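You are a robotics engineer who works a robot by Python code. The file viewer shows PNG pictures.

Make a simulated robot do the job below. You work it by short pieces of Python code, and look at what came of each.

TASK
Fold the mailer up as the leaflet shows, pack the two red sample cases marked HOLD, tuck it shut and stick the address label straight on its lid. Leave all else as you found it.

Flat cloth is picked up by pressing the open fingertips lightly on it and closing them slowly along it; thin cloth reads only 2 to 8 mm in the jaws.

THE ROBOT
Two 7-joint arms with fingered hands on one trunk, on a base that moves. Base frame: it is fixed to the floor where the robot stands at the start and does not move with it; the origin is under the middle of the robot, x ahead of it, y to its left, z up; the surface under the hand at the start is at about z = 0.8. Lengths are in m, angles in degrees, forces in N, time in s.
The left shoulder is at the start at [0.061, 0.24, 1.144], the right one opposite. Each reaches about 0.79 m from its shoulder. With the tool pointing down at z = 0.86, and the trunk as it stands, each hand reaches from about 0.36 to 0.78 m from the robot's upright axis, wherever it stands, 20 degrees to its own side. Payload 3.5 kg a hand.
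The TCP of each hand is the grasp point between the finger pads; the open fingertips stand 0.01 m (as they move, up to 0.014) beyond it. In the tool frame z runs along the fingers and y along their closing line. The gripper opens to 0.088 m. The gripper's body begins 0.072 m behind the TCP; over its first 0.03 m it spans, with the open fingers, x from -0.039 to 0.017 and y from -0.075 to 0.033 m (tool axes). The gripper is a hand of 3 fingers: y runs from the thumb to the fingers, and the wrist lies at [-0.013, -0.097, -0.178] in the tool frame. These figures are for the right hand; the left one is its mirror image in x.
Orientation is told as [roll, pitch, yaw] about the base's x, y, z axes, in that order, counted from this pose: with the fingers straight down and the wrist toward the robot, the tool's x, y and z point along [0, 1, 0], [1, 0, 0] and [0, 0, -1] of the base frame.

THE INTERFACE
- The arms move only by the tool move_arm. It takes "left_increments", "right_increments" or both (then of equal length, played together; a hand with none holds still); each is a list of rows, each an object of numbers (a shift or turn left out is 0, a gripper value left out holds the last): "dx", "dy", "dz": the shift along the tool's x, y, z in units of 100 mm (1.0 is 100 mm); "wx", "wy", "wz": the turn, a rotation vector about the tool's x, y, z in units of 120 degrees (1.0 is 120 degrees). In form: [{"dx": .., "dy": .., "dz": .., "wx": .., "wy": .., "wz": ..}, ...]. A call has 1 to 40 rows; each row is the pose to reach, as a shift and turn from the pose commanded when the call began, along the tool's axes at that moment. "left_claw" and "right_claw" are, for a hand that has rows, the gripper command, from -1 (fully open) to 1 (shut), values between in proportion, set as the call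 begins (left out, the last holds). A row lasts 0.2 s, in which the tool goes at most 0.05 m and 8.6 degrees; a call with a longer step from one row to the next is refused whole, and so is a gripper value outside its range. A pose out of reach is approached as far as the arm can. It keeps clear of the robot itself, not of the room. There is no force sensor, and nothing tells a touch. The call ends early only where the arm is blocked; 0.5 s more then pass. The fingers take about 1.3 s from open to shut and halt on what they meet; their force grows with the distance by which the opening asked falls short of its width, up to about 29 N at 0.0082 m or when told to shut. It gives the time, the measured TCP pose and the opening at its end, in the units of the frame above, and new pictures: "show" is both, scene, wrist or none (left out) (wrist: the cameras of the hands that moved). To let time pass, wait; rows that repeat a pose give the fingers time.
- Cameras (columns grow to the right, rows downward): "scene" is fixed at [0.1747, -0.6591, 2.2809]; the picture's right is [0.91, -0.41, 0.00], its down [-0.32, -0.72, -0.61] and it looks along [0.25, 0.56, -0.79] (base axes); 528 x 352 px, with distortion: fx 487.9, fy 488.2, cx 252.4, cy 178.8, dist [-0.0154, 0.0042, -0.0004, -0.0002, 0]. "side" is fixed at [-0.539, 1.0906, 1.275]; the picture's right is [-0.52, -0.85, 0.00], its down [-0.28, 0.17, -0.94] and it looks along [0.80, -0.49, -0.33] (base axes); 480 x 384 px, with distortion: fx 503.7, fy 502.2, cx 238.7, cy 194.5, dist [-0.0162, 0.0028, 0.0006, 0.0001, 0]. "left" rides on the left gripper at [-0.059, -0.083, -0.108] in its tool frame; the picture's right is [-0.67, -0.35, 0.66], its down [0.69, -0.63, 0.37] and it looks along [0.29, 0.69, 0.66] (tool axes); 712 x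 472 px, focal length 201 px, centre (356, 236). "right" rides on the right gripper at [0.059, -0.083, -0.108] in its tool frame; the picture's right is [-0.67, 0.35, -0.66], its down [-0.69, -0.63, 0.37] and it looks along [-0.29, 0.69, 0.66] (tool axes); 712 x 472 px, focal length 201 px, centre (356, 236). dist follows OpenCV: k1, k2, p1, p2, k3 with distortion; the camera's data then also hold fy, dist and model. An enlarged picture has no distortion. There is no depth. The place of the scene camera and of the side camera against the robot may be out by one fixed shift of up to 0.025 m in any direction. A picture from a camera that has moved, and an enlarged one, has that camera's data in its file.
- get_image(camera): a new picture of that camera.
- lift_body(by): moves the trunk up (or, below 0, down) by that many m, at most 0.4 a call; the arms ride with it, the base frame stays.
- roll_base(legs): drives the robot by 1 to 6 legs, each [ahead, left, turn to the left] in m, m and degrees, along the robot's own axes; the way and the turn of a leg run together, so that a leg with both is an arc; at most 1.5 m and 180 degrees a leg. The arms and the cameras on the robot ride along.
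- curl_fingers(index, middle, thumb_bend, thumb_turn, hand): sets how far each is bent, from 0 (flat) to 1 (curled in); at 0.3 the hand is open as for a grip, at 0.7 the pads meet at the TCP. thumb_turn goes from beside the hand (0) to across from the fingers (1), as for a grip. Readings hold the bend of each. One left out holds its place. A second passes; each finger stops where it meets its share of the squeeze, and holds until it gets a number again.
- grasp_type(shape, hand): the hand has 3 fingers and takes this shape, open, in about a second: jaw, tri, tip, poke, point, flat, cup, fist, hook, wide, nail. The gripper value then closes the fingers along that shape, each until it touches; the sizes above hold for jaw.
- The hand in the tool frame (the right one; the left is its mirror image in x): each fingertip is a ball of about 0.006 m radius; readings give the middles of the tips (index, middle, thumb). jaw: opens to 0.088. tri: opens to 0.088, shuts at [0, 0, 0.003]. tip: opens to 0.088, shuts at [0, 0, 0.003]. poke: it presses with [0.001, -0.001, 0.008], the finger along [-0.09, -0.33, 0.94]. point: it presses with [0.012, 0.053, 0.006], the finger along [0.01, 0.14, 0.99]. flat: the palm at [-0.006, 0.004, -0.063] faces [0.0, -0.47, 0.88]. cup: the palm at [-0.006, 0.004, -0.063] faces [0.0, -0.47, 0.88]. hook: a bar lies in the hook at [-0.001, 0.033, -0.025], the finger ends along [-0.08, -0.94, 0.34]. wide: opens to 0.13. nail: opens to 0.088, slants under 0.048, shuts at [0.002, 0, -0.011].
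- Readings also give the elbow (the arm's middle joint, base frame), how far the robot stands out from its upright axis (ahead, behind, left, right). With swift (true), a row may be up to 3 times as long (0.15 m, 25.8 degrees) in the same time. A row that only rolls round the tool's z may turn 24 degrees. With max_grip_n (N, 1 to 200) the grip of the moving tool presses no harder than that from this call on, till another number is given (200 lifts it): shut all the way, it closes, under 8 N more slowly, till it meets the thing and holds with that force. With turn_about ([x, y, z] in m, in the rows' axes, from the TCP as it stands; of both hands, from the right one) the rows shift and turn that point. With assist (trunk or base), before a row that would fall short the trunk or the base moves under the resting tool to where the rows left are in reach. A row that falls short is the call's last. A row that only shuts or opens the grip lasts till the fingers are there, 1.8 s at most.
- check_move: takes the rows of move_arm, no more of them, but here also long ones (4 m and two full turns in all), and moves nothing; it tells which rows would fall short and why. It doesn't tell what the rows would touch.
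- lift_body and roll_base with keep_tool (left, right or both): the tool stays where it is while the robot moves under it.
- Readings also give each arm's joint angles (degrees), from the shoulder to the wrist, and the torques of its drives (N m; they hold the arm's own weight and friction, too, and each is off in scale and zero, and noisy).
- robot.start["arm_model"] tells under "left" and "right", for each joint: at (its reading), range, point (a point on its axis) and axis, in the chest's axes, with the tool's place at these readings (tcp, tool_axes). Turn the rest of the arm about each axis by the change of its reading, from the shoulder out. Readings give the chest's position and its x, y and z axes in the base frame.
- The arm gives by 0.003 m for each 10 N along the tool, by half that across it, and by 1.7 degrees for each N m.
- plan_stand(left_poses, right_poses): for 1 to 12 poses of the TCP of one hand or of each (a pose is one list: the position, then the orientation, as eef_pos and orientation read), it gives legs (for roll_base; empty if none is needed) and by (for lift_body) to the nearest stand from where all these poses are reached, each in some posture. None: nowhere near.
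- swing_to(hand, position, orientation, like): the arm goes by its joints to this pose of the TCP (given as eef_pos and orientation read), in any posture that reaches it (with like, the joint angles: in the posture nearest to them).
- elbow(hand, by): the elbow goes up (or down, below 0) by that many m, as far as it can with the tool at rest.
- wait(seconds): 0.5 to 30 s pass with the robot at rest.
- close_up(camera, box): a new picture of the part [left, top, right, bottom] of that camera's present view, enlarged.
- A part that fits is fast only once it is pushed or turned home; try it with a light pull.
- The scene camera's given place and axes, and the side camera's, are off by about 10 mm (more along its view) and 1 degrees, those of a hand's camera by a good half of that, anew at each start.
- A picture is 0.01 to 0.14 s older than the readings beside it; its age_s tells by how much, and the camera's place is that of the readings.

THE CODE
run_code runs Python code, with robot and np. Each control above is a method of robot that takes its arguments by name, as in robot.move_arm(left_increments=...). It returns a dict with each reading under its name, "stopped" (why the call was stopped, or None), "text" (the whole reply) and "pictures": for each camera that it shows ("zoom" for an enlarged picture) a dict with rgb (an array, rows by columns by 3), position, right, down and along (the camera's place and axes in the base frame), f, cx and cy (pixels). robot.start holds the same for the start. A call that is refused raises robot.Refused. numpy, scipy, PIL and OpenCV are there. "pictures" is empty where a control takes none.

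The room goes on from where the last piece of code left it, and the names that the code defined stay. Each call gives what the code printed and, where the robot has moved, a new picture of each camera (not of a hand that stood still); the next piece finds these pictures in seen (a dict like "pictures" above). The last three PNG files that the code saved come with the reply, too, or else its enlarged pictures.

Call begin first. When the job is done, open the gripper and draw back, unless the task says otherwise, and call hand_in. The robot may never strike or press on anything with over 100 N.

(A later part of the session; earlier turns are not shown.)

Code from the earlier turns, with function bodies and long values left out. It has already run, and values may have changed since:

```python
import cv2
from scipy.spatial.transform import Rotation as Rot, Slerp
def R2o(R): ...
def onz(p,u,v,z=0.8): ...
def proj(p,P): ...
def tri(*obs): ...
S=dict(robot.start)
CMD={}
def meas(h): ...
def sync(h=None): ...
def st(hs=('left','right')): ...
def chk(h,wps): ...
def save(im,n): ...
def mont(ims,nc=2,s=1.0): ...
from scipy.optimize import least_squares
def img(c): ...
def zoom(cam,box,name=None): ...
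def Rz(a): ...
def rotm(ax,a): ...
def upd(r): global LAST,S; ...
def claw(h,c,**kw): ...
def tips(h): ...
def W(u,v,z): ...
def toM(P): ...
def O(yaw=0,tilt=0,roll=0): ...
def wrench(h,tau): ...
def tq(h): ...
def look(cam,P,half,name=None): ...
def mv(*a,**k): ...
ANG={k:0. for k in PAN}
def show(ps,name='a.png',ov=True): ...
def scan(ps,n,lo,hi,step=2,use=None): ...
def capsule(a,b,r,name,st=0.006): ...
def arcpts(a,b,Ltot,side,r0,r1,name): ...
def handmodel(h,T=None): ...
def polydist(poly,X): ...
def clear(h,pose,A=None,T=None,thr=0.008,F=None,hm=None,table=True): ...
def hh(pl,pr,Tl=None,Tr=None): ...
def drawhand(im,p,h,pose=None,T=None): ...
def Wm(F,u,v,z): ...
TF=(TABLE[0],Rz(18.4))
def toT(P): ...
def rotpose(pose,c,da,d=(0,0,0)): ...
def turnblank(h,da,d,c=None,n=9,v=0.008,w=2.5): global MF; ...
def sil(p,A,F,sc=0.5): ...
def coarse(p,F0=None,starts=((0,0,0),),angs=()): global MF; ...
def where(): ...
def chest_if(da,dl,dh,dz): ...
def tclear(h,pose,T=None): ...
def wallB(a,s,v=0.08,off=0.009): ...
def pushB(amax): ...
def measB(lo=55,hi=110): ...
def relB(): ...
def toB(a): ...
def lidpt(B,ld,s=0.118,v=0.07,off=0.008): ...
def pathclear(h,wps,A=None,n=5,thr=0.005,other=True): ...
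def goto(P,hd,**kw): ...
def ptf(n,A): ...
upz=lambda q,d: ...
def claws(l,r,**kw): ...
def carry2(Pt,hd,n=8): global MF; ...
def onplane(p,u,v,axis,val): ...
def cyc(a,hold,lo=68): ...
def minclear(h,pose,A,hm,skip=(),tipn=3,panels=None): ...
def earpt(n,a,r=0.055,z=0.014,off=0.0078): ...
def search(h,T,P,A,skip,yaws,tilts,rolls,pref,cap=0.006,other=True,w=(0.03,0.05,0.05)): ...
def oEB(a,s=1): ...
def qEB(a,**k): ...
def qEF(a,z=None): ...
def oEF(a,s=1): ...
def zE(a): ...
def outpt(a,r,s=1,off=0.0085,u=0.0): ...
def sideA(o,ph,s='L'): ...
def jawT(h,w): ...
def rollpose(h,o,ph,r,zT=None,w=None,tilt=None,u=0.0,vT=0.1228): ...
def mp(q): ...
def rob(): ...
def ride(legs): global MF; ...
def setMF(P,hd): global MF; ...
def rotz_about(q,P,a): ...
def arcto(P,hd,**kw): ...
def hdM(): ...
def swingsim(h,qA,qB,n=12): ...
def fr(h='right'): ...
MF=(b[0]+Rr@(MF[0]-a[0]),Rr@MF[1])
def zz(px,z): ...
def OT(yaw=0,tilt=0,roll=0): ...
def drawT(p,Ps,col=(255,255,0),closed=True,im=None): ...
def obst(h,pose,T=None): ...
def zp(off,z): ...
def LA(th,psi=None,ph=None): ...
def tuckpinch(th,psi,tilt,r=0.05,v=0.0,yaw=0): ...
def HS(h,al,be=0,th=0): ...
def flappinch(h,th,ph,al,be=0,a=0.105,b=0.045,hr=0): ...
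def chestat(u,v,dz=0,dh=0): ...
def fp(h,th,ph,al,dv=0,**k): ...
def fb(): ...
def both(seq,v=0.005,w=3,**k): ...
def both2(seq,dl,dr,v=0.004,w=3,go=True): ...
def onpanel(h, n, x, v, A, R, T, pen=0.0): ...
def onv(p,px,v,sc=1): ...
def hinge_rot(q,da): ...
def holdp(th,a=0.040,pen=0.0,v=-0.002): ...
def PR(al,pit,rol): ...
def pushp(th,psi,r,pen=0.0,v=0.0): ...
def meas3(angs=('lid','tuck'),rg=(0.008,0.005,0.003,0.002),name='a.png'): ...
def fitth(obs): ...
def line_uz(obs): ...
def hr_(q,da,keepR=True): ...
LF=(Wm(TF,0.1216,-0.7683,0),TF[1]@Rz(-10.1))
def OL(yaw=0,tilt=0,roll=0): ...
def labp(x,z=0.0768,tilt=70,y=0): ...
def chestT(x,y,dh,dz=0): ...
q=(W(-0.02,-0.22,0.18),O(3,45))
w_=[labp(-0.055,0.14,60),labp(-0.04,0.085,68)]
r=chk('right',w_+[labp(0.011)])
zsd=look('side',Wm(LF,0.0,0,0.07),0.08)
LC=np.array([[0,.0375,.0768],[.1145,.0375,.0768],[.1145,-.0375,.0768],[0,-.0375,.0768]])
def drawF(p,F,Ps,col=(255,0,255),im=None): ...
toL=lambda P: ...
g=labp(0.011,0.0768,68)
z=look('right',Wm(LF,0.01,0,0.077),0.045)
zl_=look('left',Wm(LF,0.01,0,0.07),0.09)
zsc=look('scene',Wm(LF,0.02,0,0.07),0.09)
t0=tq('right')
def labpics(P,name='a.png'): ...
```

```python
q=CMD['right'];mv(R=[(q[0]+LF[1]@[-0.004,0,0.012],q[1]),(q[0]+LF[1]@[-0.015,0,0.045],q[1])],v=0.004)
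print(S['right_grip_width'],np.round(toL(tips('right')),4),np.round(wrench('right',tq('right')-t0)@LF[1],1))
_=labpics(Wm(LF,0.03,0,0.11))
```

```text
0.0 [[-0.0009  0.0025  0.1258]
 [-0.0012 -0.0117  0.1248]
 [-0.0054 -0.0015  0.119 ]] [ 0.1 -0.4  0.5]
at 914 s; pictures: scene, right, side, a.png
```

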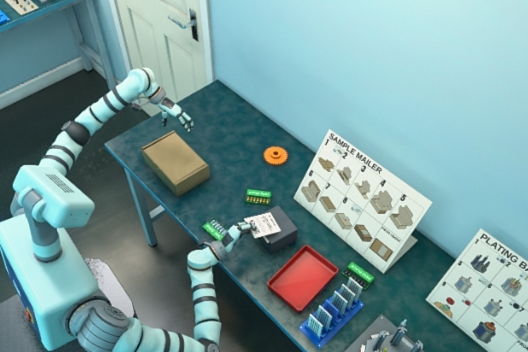

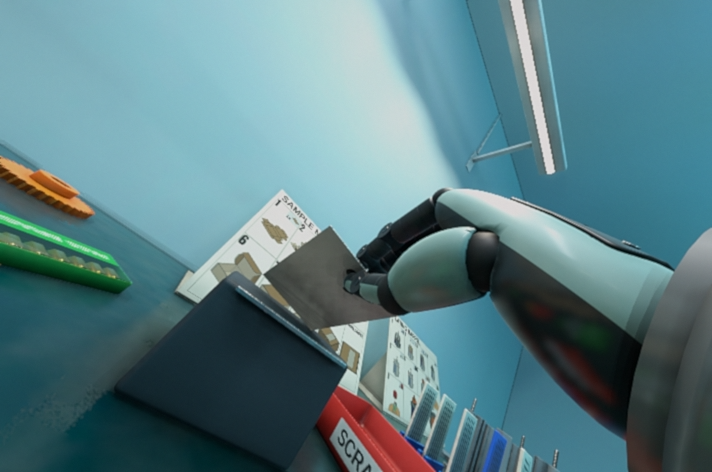

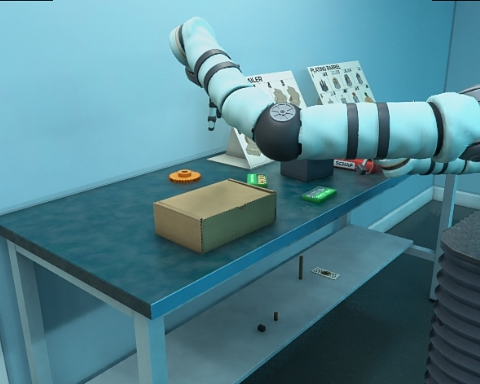

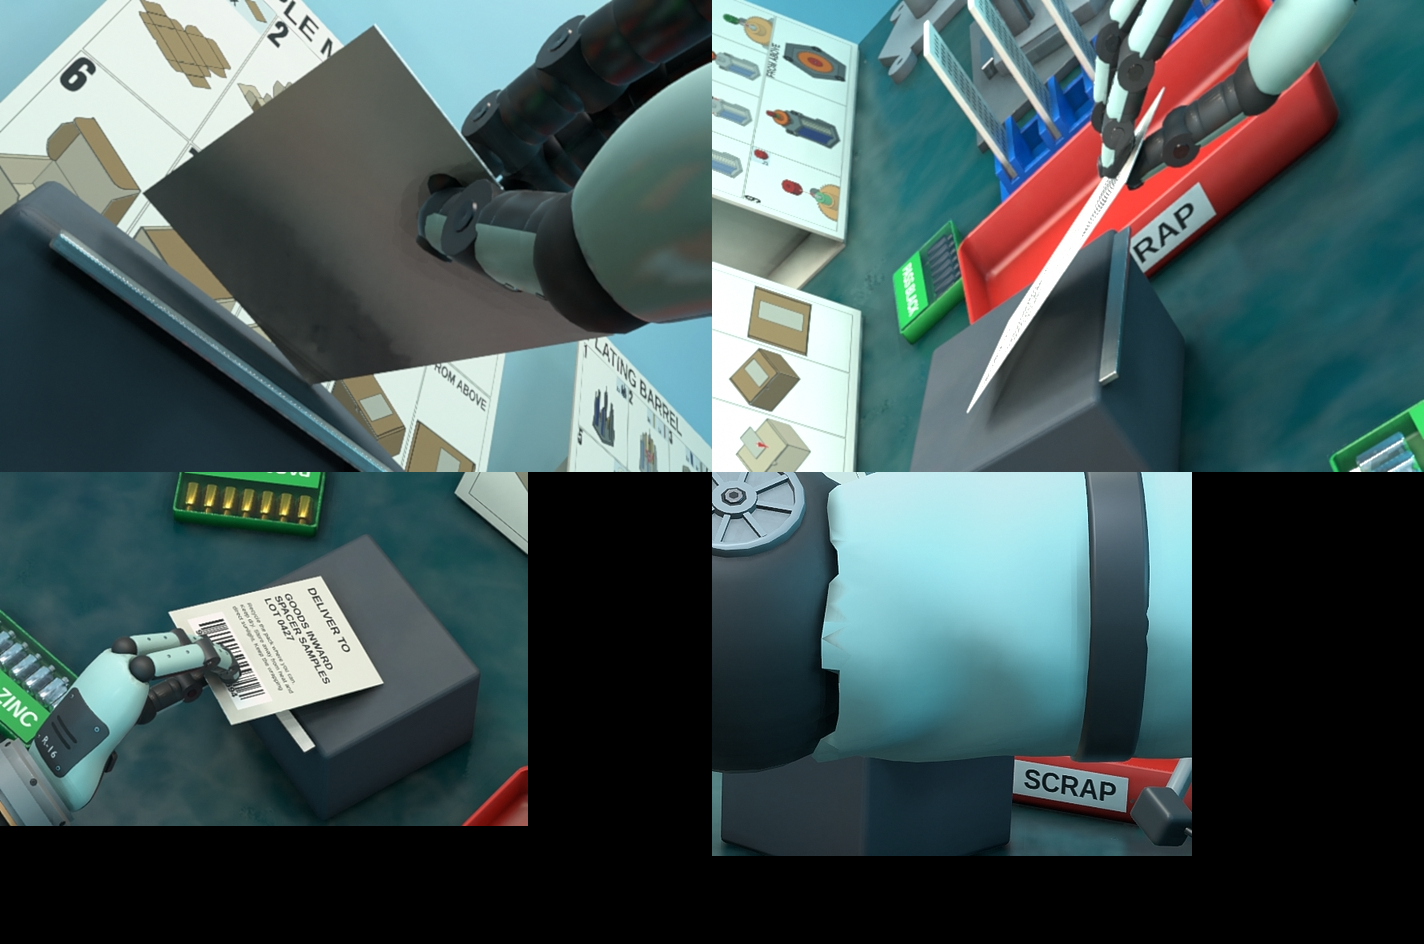

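```python
q=CMD['right'];mv(R=(q[0]+LF[1]@[-0.01,0,0.045],q[1]),v=0.008);sync('right')
Pc=meas('right')[0]+LF[1]@[0.04,0,-0.015]
z,zl_,zsc=labpics(Pc);print(np.round(toL(tips('right')),4))
```

```text
[[-0.013   0.0046  0.1703]
 [-0.0117 -0.0114  0.1694]
 [-0.0158 -0.0012  0.1636]]
at 915 s; pictures: scene, right, side, a.png
```

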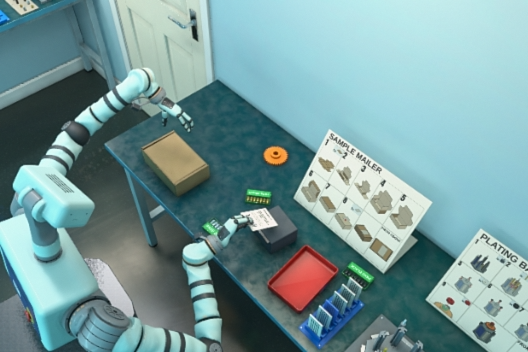

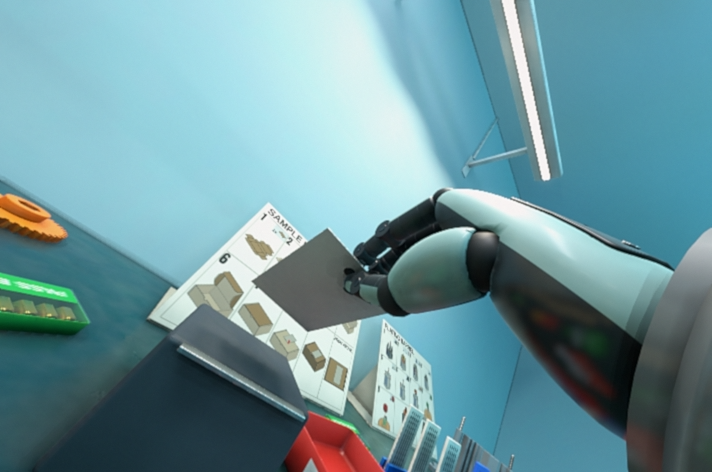

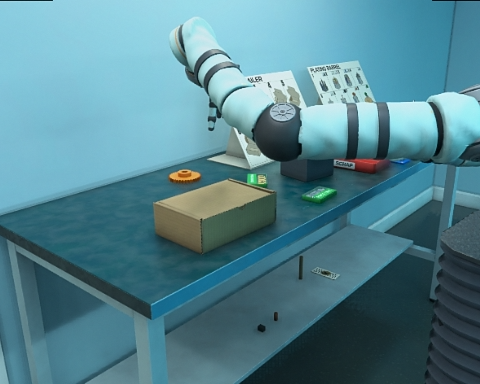

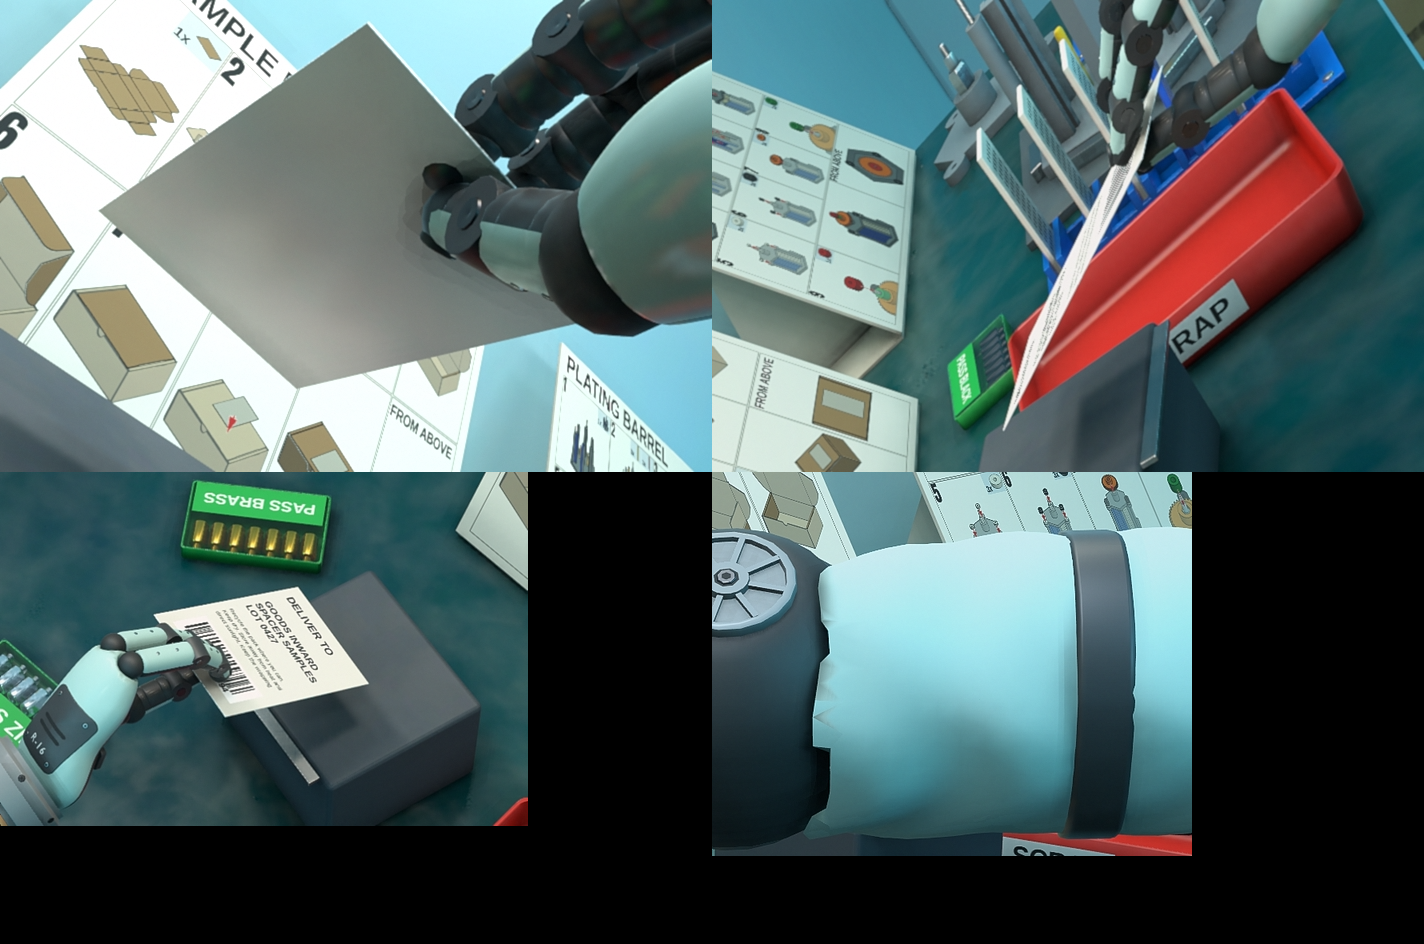

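```python
LCn={'NL':[0,.0375,0],'FL':[.1145,.0375,0],'FR':[.1145,-.0375,0],'NR':[0,-.0375,0]}
def fitlab(obs,F0):
    def st_(x): return (F0[0]+x[:3],Rot.from_rotvec(x[3:]).as_matrix()@F0[1])
    def res(x):
        F=st_(x);out=[]
        for p,k,px in obs:
            P=F[0]+F[1]@LCn[k];d=(P-p['position'])@p['along'];out+=list((proj(p,P)[0]-px)*d/p['f']*1000)
        return np.array(out)
    so=least_squares(res,np.zeros(6),x_scale=[.001]*3+[.01]*3);print('res mm',np.round(so.fun,1));return st_(so.x)
def eul(F,ref): 
    e=Rot.from_matrix(ref[1].T@F[1]).as_euler('ZYX',degrees=True);return dict(yaw=round(e[0],1),pitch=round(e[1],1),roll=round(e[2],1),p=np.round((F[0]-ref[0])@ref[1],4).tolist())
F=fitlab([(z,'NL',(367,22)),(z,'FL',(99,211)),(z,'FR',(297,389)),(zsc,'NL',(154,142)),(zsc,'FL',(298,115)),(zsc,'FR',(369,212)),(zsc,'NR',(225,245)),(zl_,'FL',(292,430))],(Wm(LF,-0.025,0,0.17),LF[1]@rotm(np.array([0,1.,0]),0.45)))
print(eul(F,LF))
pm,Rm=meas('right');LH=((F[0]-pm)@Rm,Rm.T@F[1]);print(LH)
print('tips in label frame',np.round((tips('right')-F[0])@F[1],4))
```

```text
res mm [ 0.4 -0.7 -0.1 -0.1 -0.6 -0.6  0.1  0.8  0.5  1.  -0.1  0.2 -0.4 -0.2 -0.5  0.3]
{'yaw': np.float64(1.9), 'pitch': np.float64(28.2), 'roll': np.float64(5.0), 'p': [-0.0247, 0.0017, 0.1734]}
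(array([ 0.003 ,  0.0011, -0.0104]), array([[ 0.0306,  0.9973, -0.067 ],
       [-0.1061,  0.0699,  0.9919],
       [ 0.9939, -0.0232,  0.108 ]]))
tips in label frame [[ 0.0119  0.0028  0.0026]
 [ 0.0129 -0.0133  0.0036]
 [ 0.0124 -0.0035 -0.0042]]
at 915 s; pictures: none, as the robot has not moved
```

```python
q=CMD['right'];mv(R=(q[0]+LF[1]@[-0.03,0,0.01],q[1]),v=0.01)
arcto(W(-0.585,-0.01,0),hdM());print(np.round(toM(meas('right')[0]),3),np.round(toM(meas('left')[0]),3))
def labpose(pitch,h=0.0,uf=0.0592,v=0.0,yaw=0,roll=0,ZL=0.0755):
    R=MF[1]@Rz(yaw)@rotm(np.array([0,1.,0]),np.radians(pitch))@rotm(np.array([1.,0,0]),np.radians(roll))
    return (W(uf,v,ZL+h)-R@[0.1145,0,0],R)
def handfor(F): R=F[1]@LH[1].T;return (F[0]-R@LH[0],R)
qA=handfor(labpose(28,0.03));print(mp(qA),R2o(MF[1].T@qA[1]))
qv=(W(0.04,0.17,0.15),O(-62,5))
a=chk('right',[qA,handfor(labpose(28,0.0))]);b=chk('left',[qv]);pathclear('right',[qA]);print(hh(qv,qA))
assert all('every row is in reach' in x['text'] for x in (a,b))
mv(R=qA,v=0.015,w=3);mv(L=qv,v=0.03);print(claw('left',1-0.02/0.044))
pl_=img('left');zl_=look('left',W(0,0,0.08),0.11);zsc=look('scene',W(0,0,0.07),0.13);z=look('right',W(0.02,0,0.1),0.07)
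save(mont([pl_['rgb'],zl_['rgb'],zsc['rgb'],z['rgb']],2),'a.png')
```

```text
[[0.028 0.294 1.8  ]]
robot [-0.1542, 0.4169, 15.4] in M [-0.5839 -0.0095  0.    ]
T [-0.448 -0.288  0.   ]
[ 0.003 -0.144  0.178] [0.042 0.286 0.241]
[-0.0326 -0.0033  0.1546] [-11.2007 -67.7608  10.6421]
every row is in reach
right fingertips at the last pose, as now bent (base frame): [[0.377, 0.578, 0.927], [0.382, 0.563, 0.927], [0.375, 0.571, 0.92]]
every row is in reach
left fingertips at the last pose, as now bent (base frame): [[0.429, 0.717, 0.951], [0.441, 0.725, 0.951], [0.366, 0.791, 0.944]]
 seg 0 [] (253, 'index', 'index')
(135, 'index', 'index')
0.0199
at 924 s; pictures: scene, right, left, side, a.png
```

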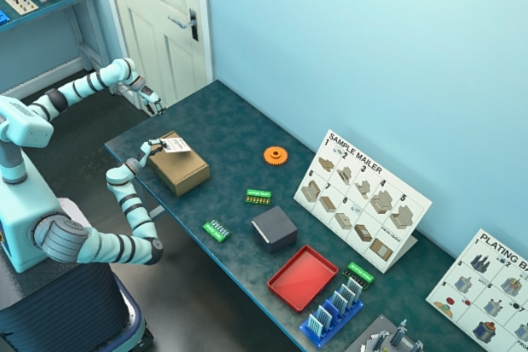

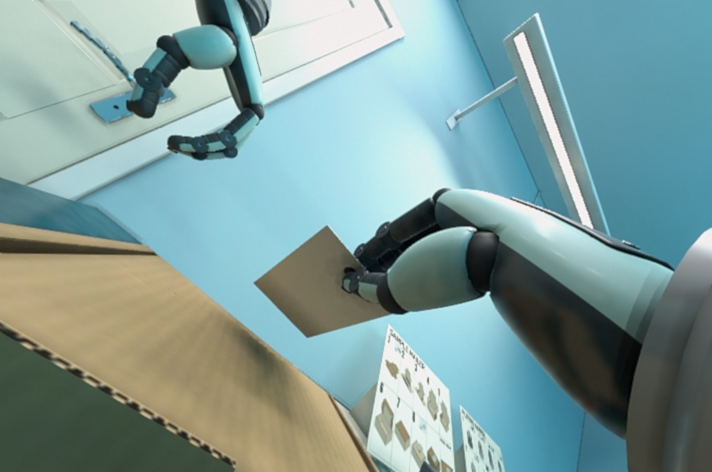

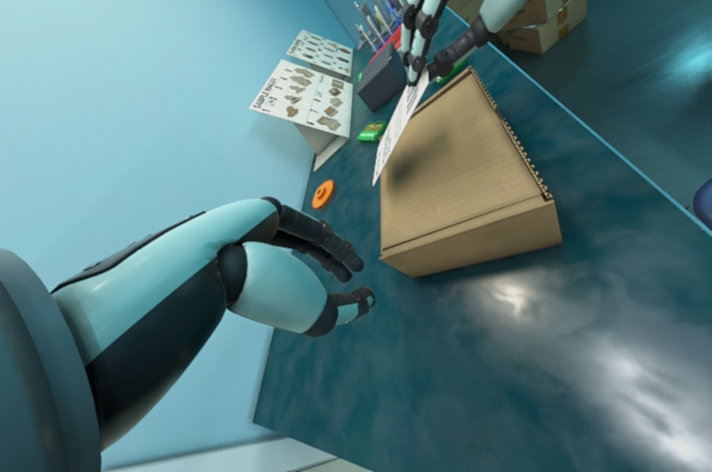

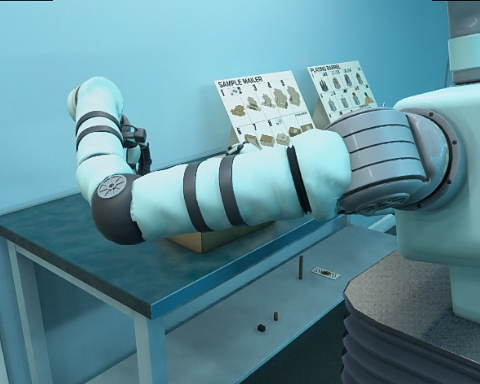

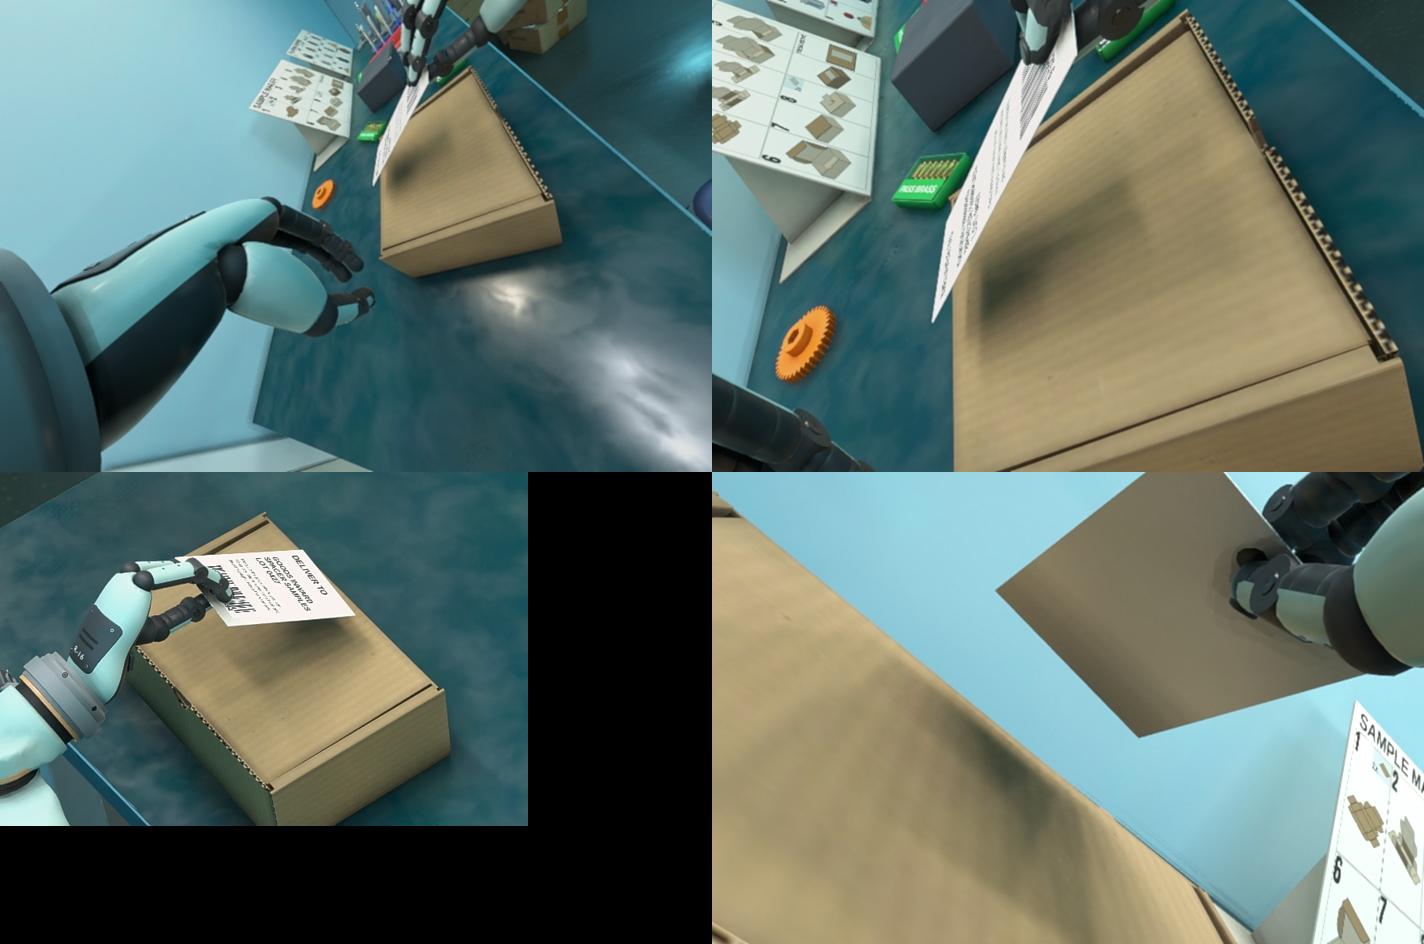

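```python
st()
Fl=(meas('right')[0]+meas('right')[1]@LH[0], meas('right')[1]@LH[1])
print(eul(Fl,MF))
Pc=Fl[0]+Fl[1]@[0.057,0,0]
pr_=img('right');pl_=img('left')
zsc=look('scene',W(0,0,0.08),0.15);zsd=look('side',W(0,0,0.08),0.15)
box=[(-0.0765,0.1165,0.0755),(0.0765,0.1165,0.0755),(0.0765,-0.1165,0.0755),(-0.0765,-0.1165,0.0755)]
lab=[LCn[k] for k in ('NL','FL','FR','NR')]
def ovl(p,Fl): return drawF(p,Fl,lab,(0,255,0),drawF(p,MF,box))
save(mont([ovl(p,Fl) for p in (pr_,pl_,zsc,zsd)],2),'a.png')
save(mont([p['rgb'] for p in (pr_,pl_,zsc,zsd)],2),'b.png')
print([p['rgb'].shape for p in (pr_,pl_,zsc,zsd)])
```

```text
left p [0.3996 0.7557 0.9483] o [0.0, -5.2, -46.7] w 0.0199 err(mm) [-0.6  1.1 -1.7] rot [-0.1 -0.1 -0. ] q [68.9, 49.7, -29.3, 78.3, 114.1, -89.5, -3.9]
right p [0.3749 0.5704 0.9578] o [-11.0, -67.7, 26.1] w 0.0 err(mm) [-1.   2.   3.2] rot [0.  0.1 0.3] q [51.0, 19.9, -58.6, 110.6, -29.4, -92.4, 98.9]
{'yaw': np.float64(0.4), 'pitch': np.float64(28.1), 'roll': np.float64(0.1), 'p': [-0.0424, 0.0022, 0.1625]}
[(472, 712, 3), (472, 712, 3), (354, 528, 3), (384, 480, 3)]
at 924 s; pictures: a.png, b.png
```

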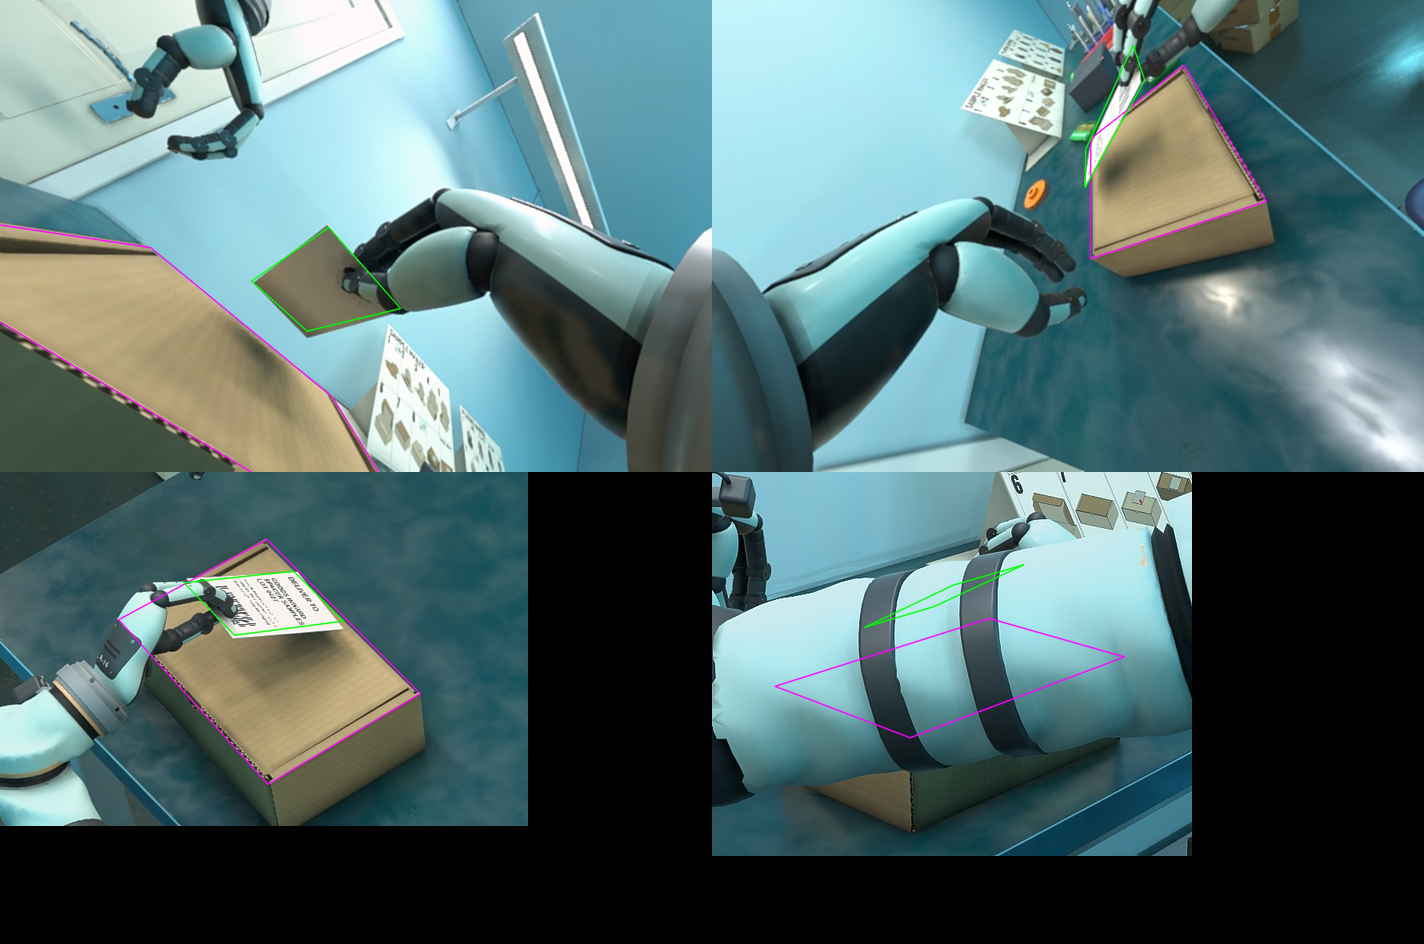

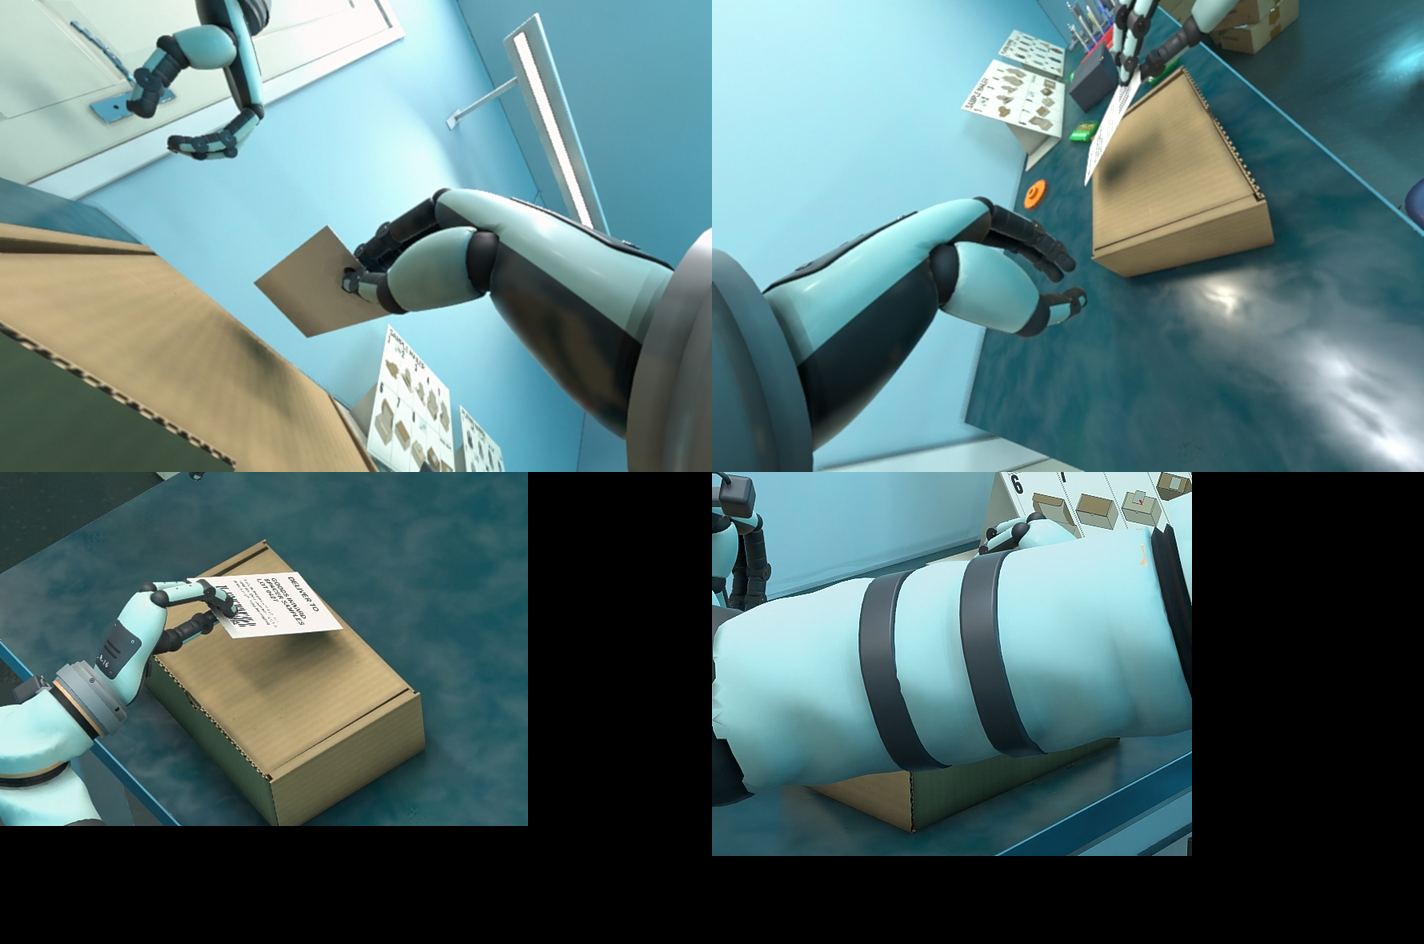

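```python
z=zoom('right',[240,210,420,345]); zl_=zoom('left',[330,30,570,210]); zsc=look('scene',Pc,0.07)
zlf=zoom('side',[330,40,470,150]) if False else look('side',W(0.12,-0.32,0.12),0.16)
save(mont([z['rgb'],zl_['rgb'],zsc['rgb'],zlf['rgb']],2),'a.png')
print([p['rgb'].shape for p in (z,zl_,zsc,zlf)])
```

```text
[(472, 712, 3), (472, 712, 3), (354, 528, 3), (384, 480, 3)]
at 924 s; pictures: a.png
```

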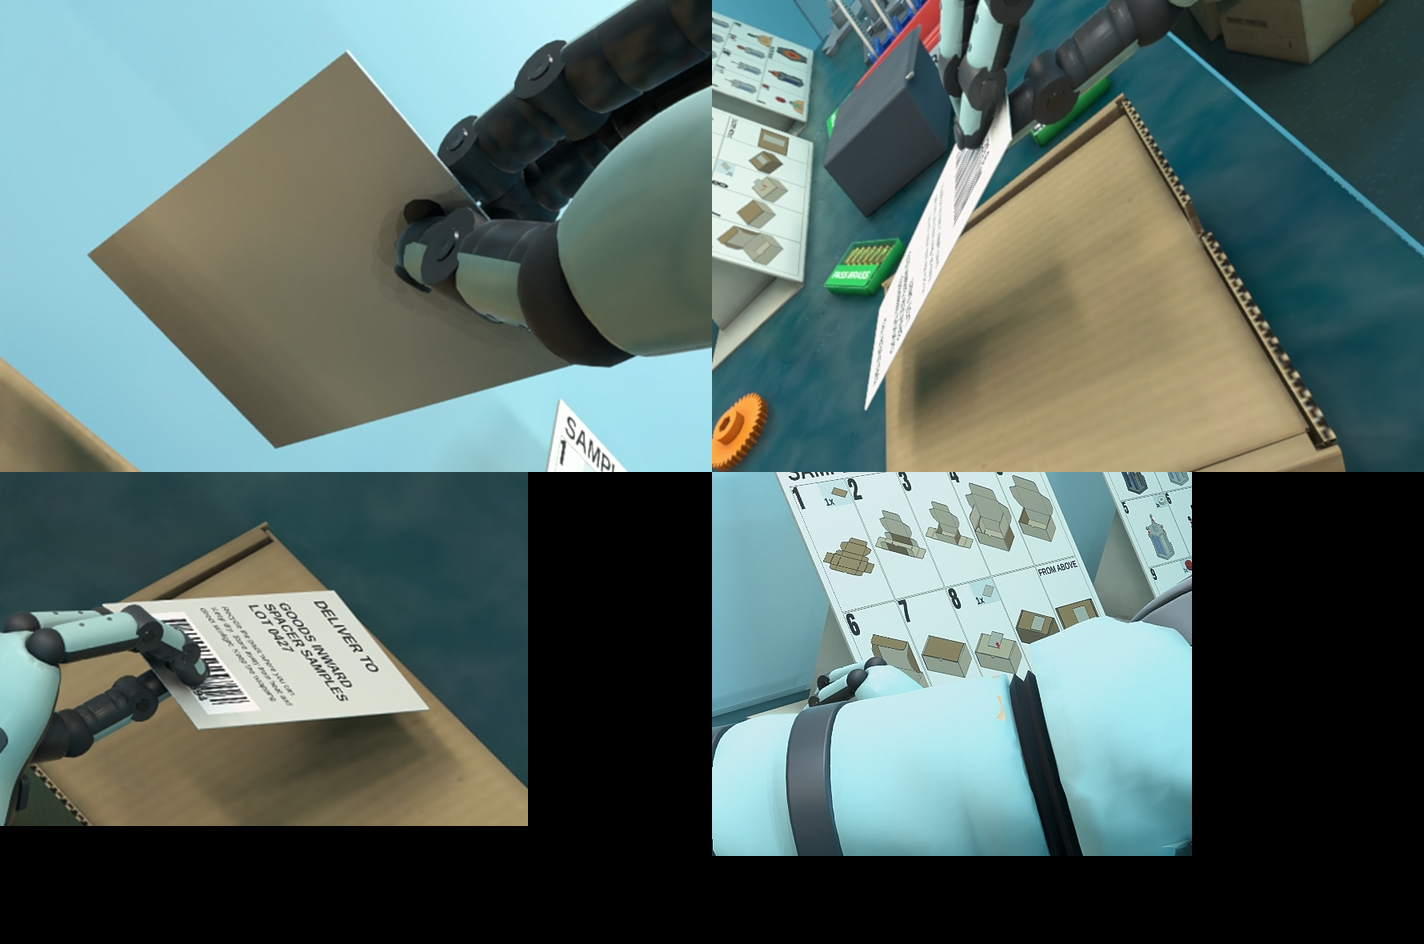

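```python
obs=[(z,'NL',(348,51)),(z,'FL',(88,255)),(z,'FR',(275,448)),(zl_,'FL',(153,410)),
     (zsc,'NL',(103,131)),(zsc,'FL',(333,118)),(zsc,'FR',(429,237)),(zsc,'NR',(198,257))]
Fn=fitlab(obs,Fl);print(eul(Fn,MF))
print({k:np.round(toM(Fn[0]+Fn[1]@LCn[k]),4) for k in LCn})
Fn2=fitlab(obs[:4],Fl);print(eul(Fn2,MF))
Fn3=fitlab(obs[4:],Fl);print(eul(Fn3,MF))
a=zoom('left',[250,70,370,150]); b=zoom('scene',[300,60,420,140])
sc=img('scene')
save(mont([a['rgb'],sc['rgb']],2),'a.png')
```

```text
res mm [ 0.4  0.5 -0.1  0.4 -0.8 -0.1 -0.9 -0.3 -0.4  0.3  0.2  0.4 -0.2 -0.1 -0.4 -0.7]
{'yaw': np.float64(-1.7), 'pitch': np.float64(29.5), 'roll': np.float64(4.0), 'p': [-0.0416, 0.0026, 0.1621]}
{'NL': array([-0.0392,  0.0399,  0.1644]), 'FL': array([0.0604, 0.0369, 0.108 ]), 'FR': array([ 0.0555, -0.0378,  0.1034]), 'NR': array([-0.044 , -0.0348,  0.1599])}
res mm [-0.1 -0.1 -0.2  0.3 -0.4 -0.2 -0.2 -0.6]
{'yaw': np.float64(-2.1), 'pitch': np.float64(29.2), 'roll': np.float64(3.6), 'p': [-0.043, 0.0035, 0.1619]}
res mm [-0.1  0.1  0.1 -0.1 -0.1  0.1  0.1 -0.1]
{'yaw': np.float64(-1.2), 'pitch': np.float64(29.7), 'roll': np.float64(5.0), 'p': [-0.0423, 0.0001, 0.1645]}
at 924 s; pictures: a.png
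```

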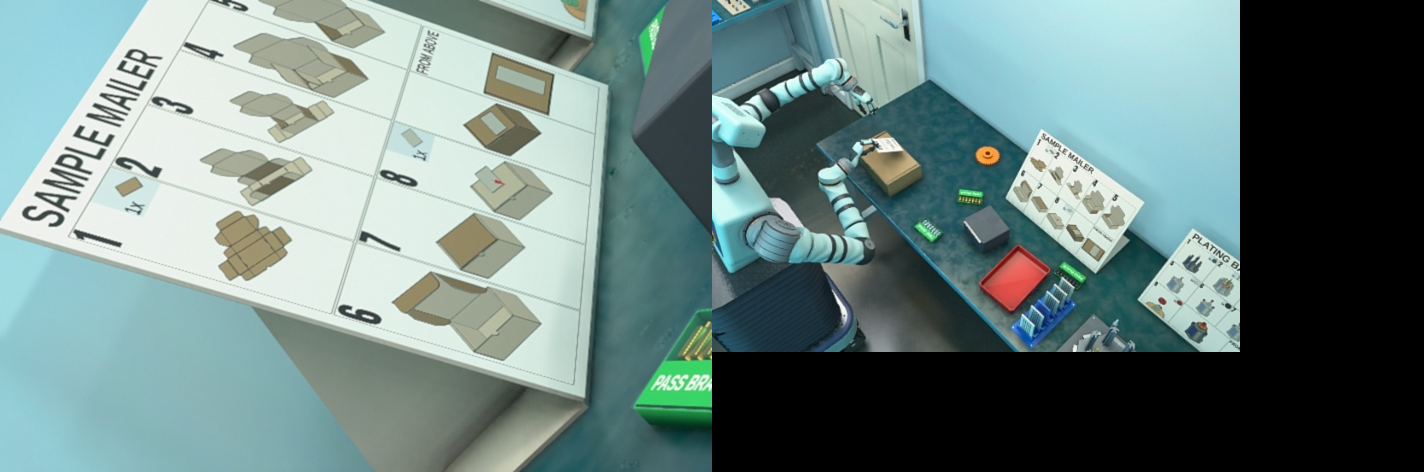

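```python
p,R=meas('right');LH=(R.T@(Fn[0]-p),R.T@Fn[1]);print(LH)
zb=zoom('left',[365,50,575,290]); zs2=look('scene',W(0,0,0.07),0.125)
save(mont([zb['rgb'],zs2['rgb'],drawF(zb,MF,box),drawF(zs2,MF,box)],2,1.0),'a.png')
print(zb['rgb'].shape,zs2['rgb'].shape)
```

```text
(array([ 0.0034,  0.0011, -0.0096]), array([[ 0.0001,  0.9883, -0.1523],
       [-0.1338,  0.151 ,  0.9794],
       [ 0.991 ,  0.0203,  0.1322]]))
(472, 712, 3) (354, 528, 3)
at 924 s; pictures: a.png
```

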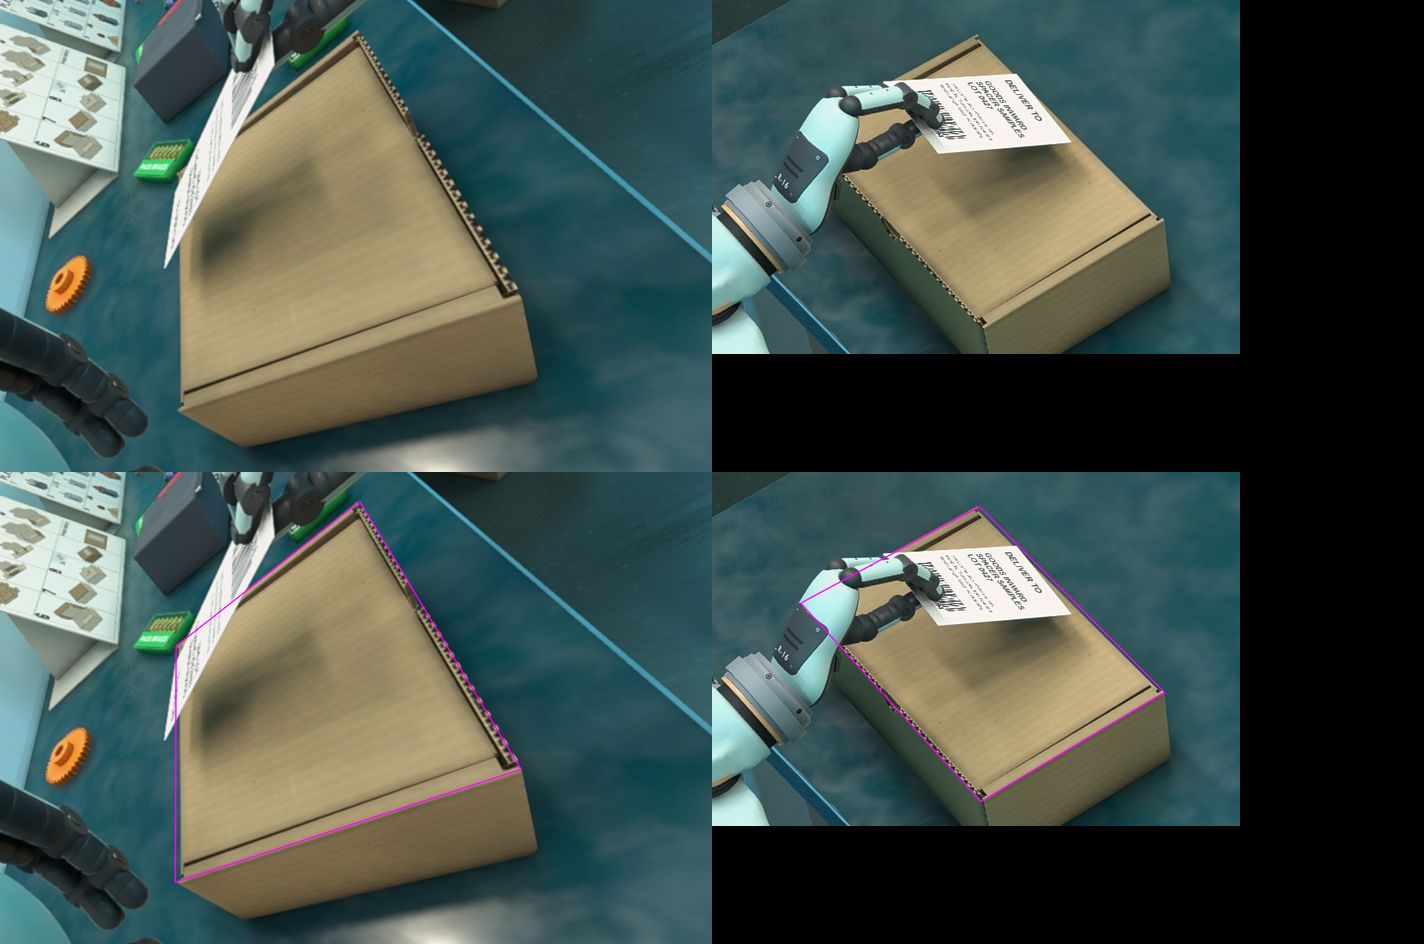

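```python
for zt in (0.8745,0.8755):
    print([np.round(toM(onz(zb,*q,zt)),4)[:2].tolist() for q in [(185,389),(496,283),(359,50)]],
          [np.round(toM(onz(zs2,*q,zt)),4)[:2].tolist() for q in [(271,49),(438,212),(272,314)]])
print(toM(tri((zb,359,50),(zs2,272,314))[0]),toM(tri((zb,185,389),(zs2,271,49))[0]))
print(ANG)
def tiltof(R):
    zz=R[:,2];return np.degrees(np.arccos(-zz[2]))
for pit,h in ((29.5,0.03),(29.5,0.003),(25,0),(20,0),(15,0),(12,0)):
    q=handfor(labpose(pit,h));print(pit,h,mp(q),round(tiltof(q[1]),1),tclear('right',q),clear('right',q,table=False))
print(S['right_fingertips'],{k:v for k,v in S.items() if 'bend' in k or 'finger' in k})
```

```text
[[0.0696, 0.1045], [-0.0728, 0.107], [-0.0715, -0.096]] [[0.0705, 0.1026], [0.0734, -0.1037], [-0.0672, -0.1065]]
[[0.0688, 0.1052], [-0.0727, 0.1077], [-0.0714, -0.0941]] [[0.0701, 0.1018], [0.0729, -0.1045], [-0.0675, -0.1073]]
[-0.069  -0.104   0.0711] [0.0708 0.1036 0.0732]
{'base': 0.0, 'F': 90, 'B': 90, 'lid': 91, 'tuck': 90, 'eFL': np.float64(85.6939248871363), 'eBL': np.float64(88.14390994003237), 'dL': 88, 'oL': 90, 'sL': 90, 'iL': 90, 'eFR': np.float64(87.6329500441032), 'eBR': np.float64(93.25943767624625), 'dR': 88, 'oR': 90, 'sR': 90, 'iR': 90}
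29.5 0.03 [-0.0317 -0.0033  0.1577] 68.1 ('cam', 92) []
29.5 0.003 [-0.0317 -0.0033  0.1307] 68.1 ('cam', 67) []
25 0 [-0.0355 -0.0033  0.1205] 72.6 ('cam', 48) []
20 0 [-0.039  -0.0033  0.112 ] 77.6 ('cam', 30) []
15 0 [-0.0418 -0.0033  0.1033] 82.6 ('cam', 14) ['thumb-F 5', 'thumb-lid 7', 'thumb-tuck 8']
12 0 [-0.0432 -0.0033  0.098 ] 85.6 ('cam', 7) ['thumb-F -0', 'thumb-lid 1', 'thumb-tuck 1']
[[0.0067, 0.0045, 0.003], [-0.0081, 0.002, 0.0026], [0.0012, -0.0054, 0.0015]] {'left_bend': [0.64, 0.63, 0.61, 1.0], 'left_fingertips': [[-0.0049, 0.0143, 0.0038], [0.0079, 0.0139, 0.0028], [0.0002, -0.0131, 0.0024]], 'right_bend': [0.71, 0.71, 0.7, 1.0], 'right_fingertips': [[0.0067, 0.0045, 0.003], [-0.0081, 0.002, 0.0026], [0.0012, -0.0054, 0.0015]]}
at 924 s; pictures: none, as the robot has not moved
```

```python
setMF(MF[0],15.6)
ZL=0.0745;UF=0.0585
sync()
q=handfor(labpose(29,0.007,uf=UF,ZL=ZL))
print(mp(q));mv(R=q,v=0.008,w=2);st(['right'])
def labnow():
    p,R=meas('right');return (p+R@LH[0],R@LH[1])
def labviews(Fl=None,name='a.png'):
    Fl=Fl or labnow();Pc=Fl[0]+Fl[1]@[0.057,0,0]
    z=zoom('right',[225,205,435,345]);zl_=look('left',Pc,0.085);zsc=look('scene',Pc,0.085)
    save(mont([z['rgb'],zl_['rgb'],zsc['rgb'],ovl(zsc,Fl)],2),name);return z,zl_,zsc
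print(eul(labnow(),MF))
z,zl_,zsc=labviews()
```

```text
[-0.0328 -0.0033  0.133 ]
right p [0.3752 0.5691 0.9312] o [-19.9, -66.9, 37.7] w 0.0 err(mm) [-0.6  1.  -1.8] rot [-0.1  0.2 -0.6] q [50.3, 23.8, -61.8, 109.8, -32.0, -87.5, 100.2]
{'yaw': np.float64(-0.6), 'pitch': np.float64(29.3), 'roll': np.float64(-0.0), 'p': [-0.0419, 0.0012, 0.1353]}
at 926 s; pictures: scene, right, side, a.png
```

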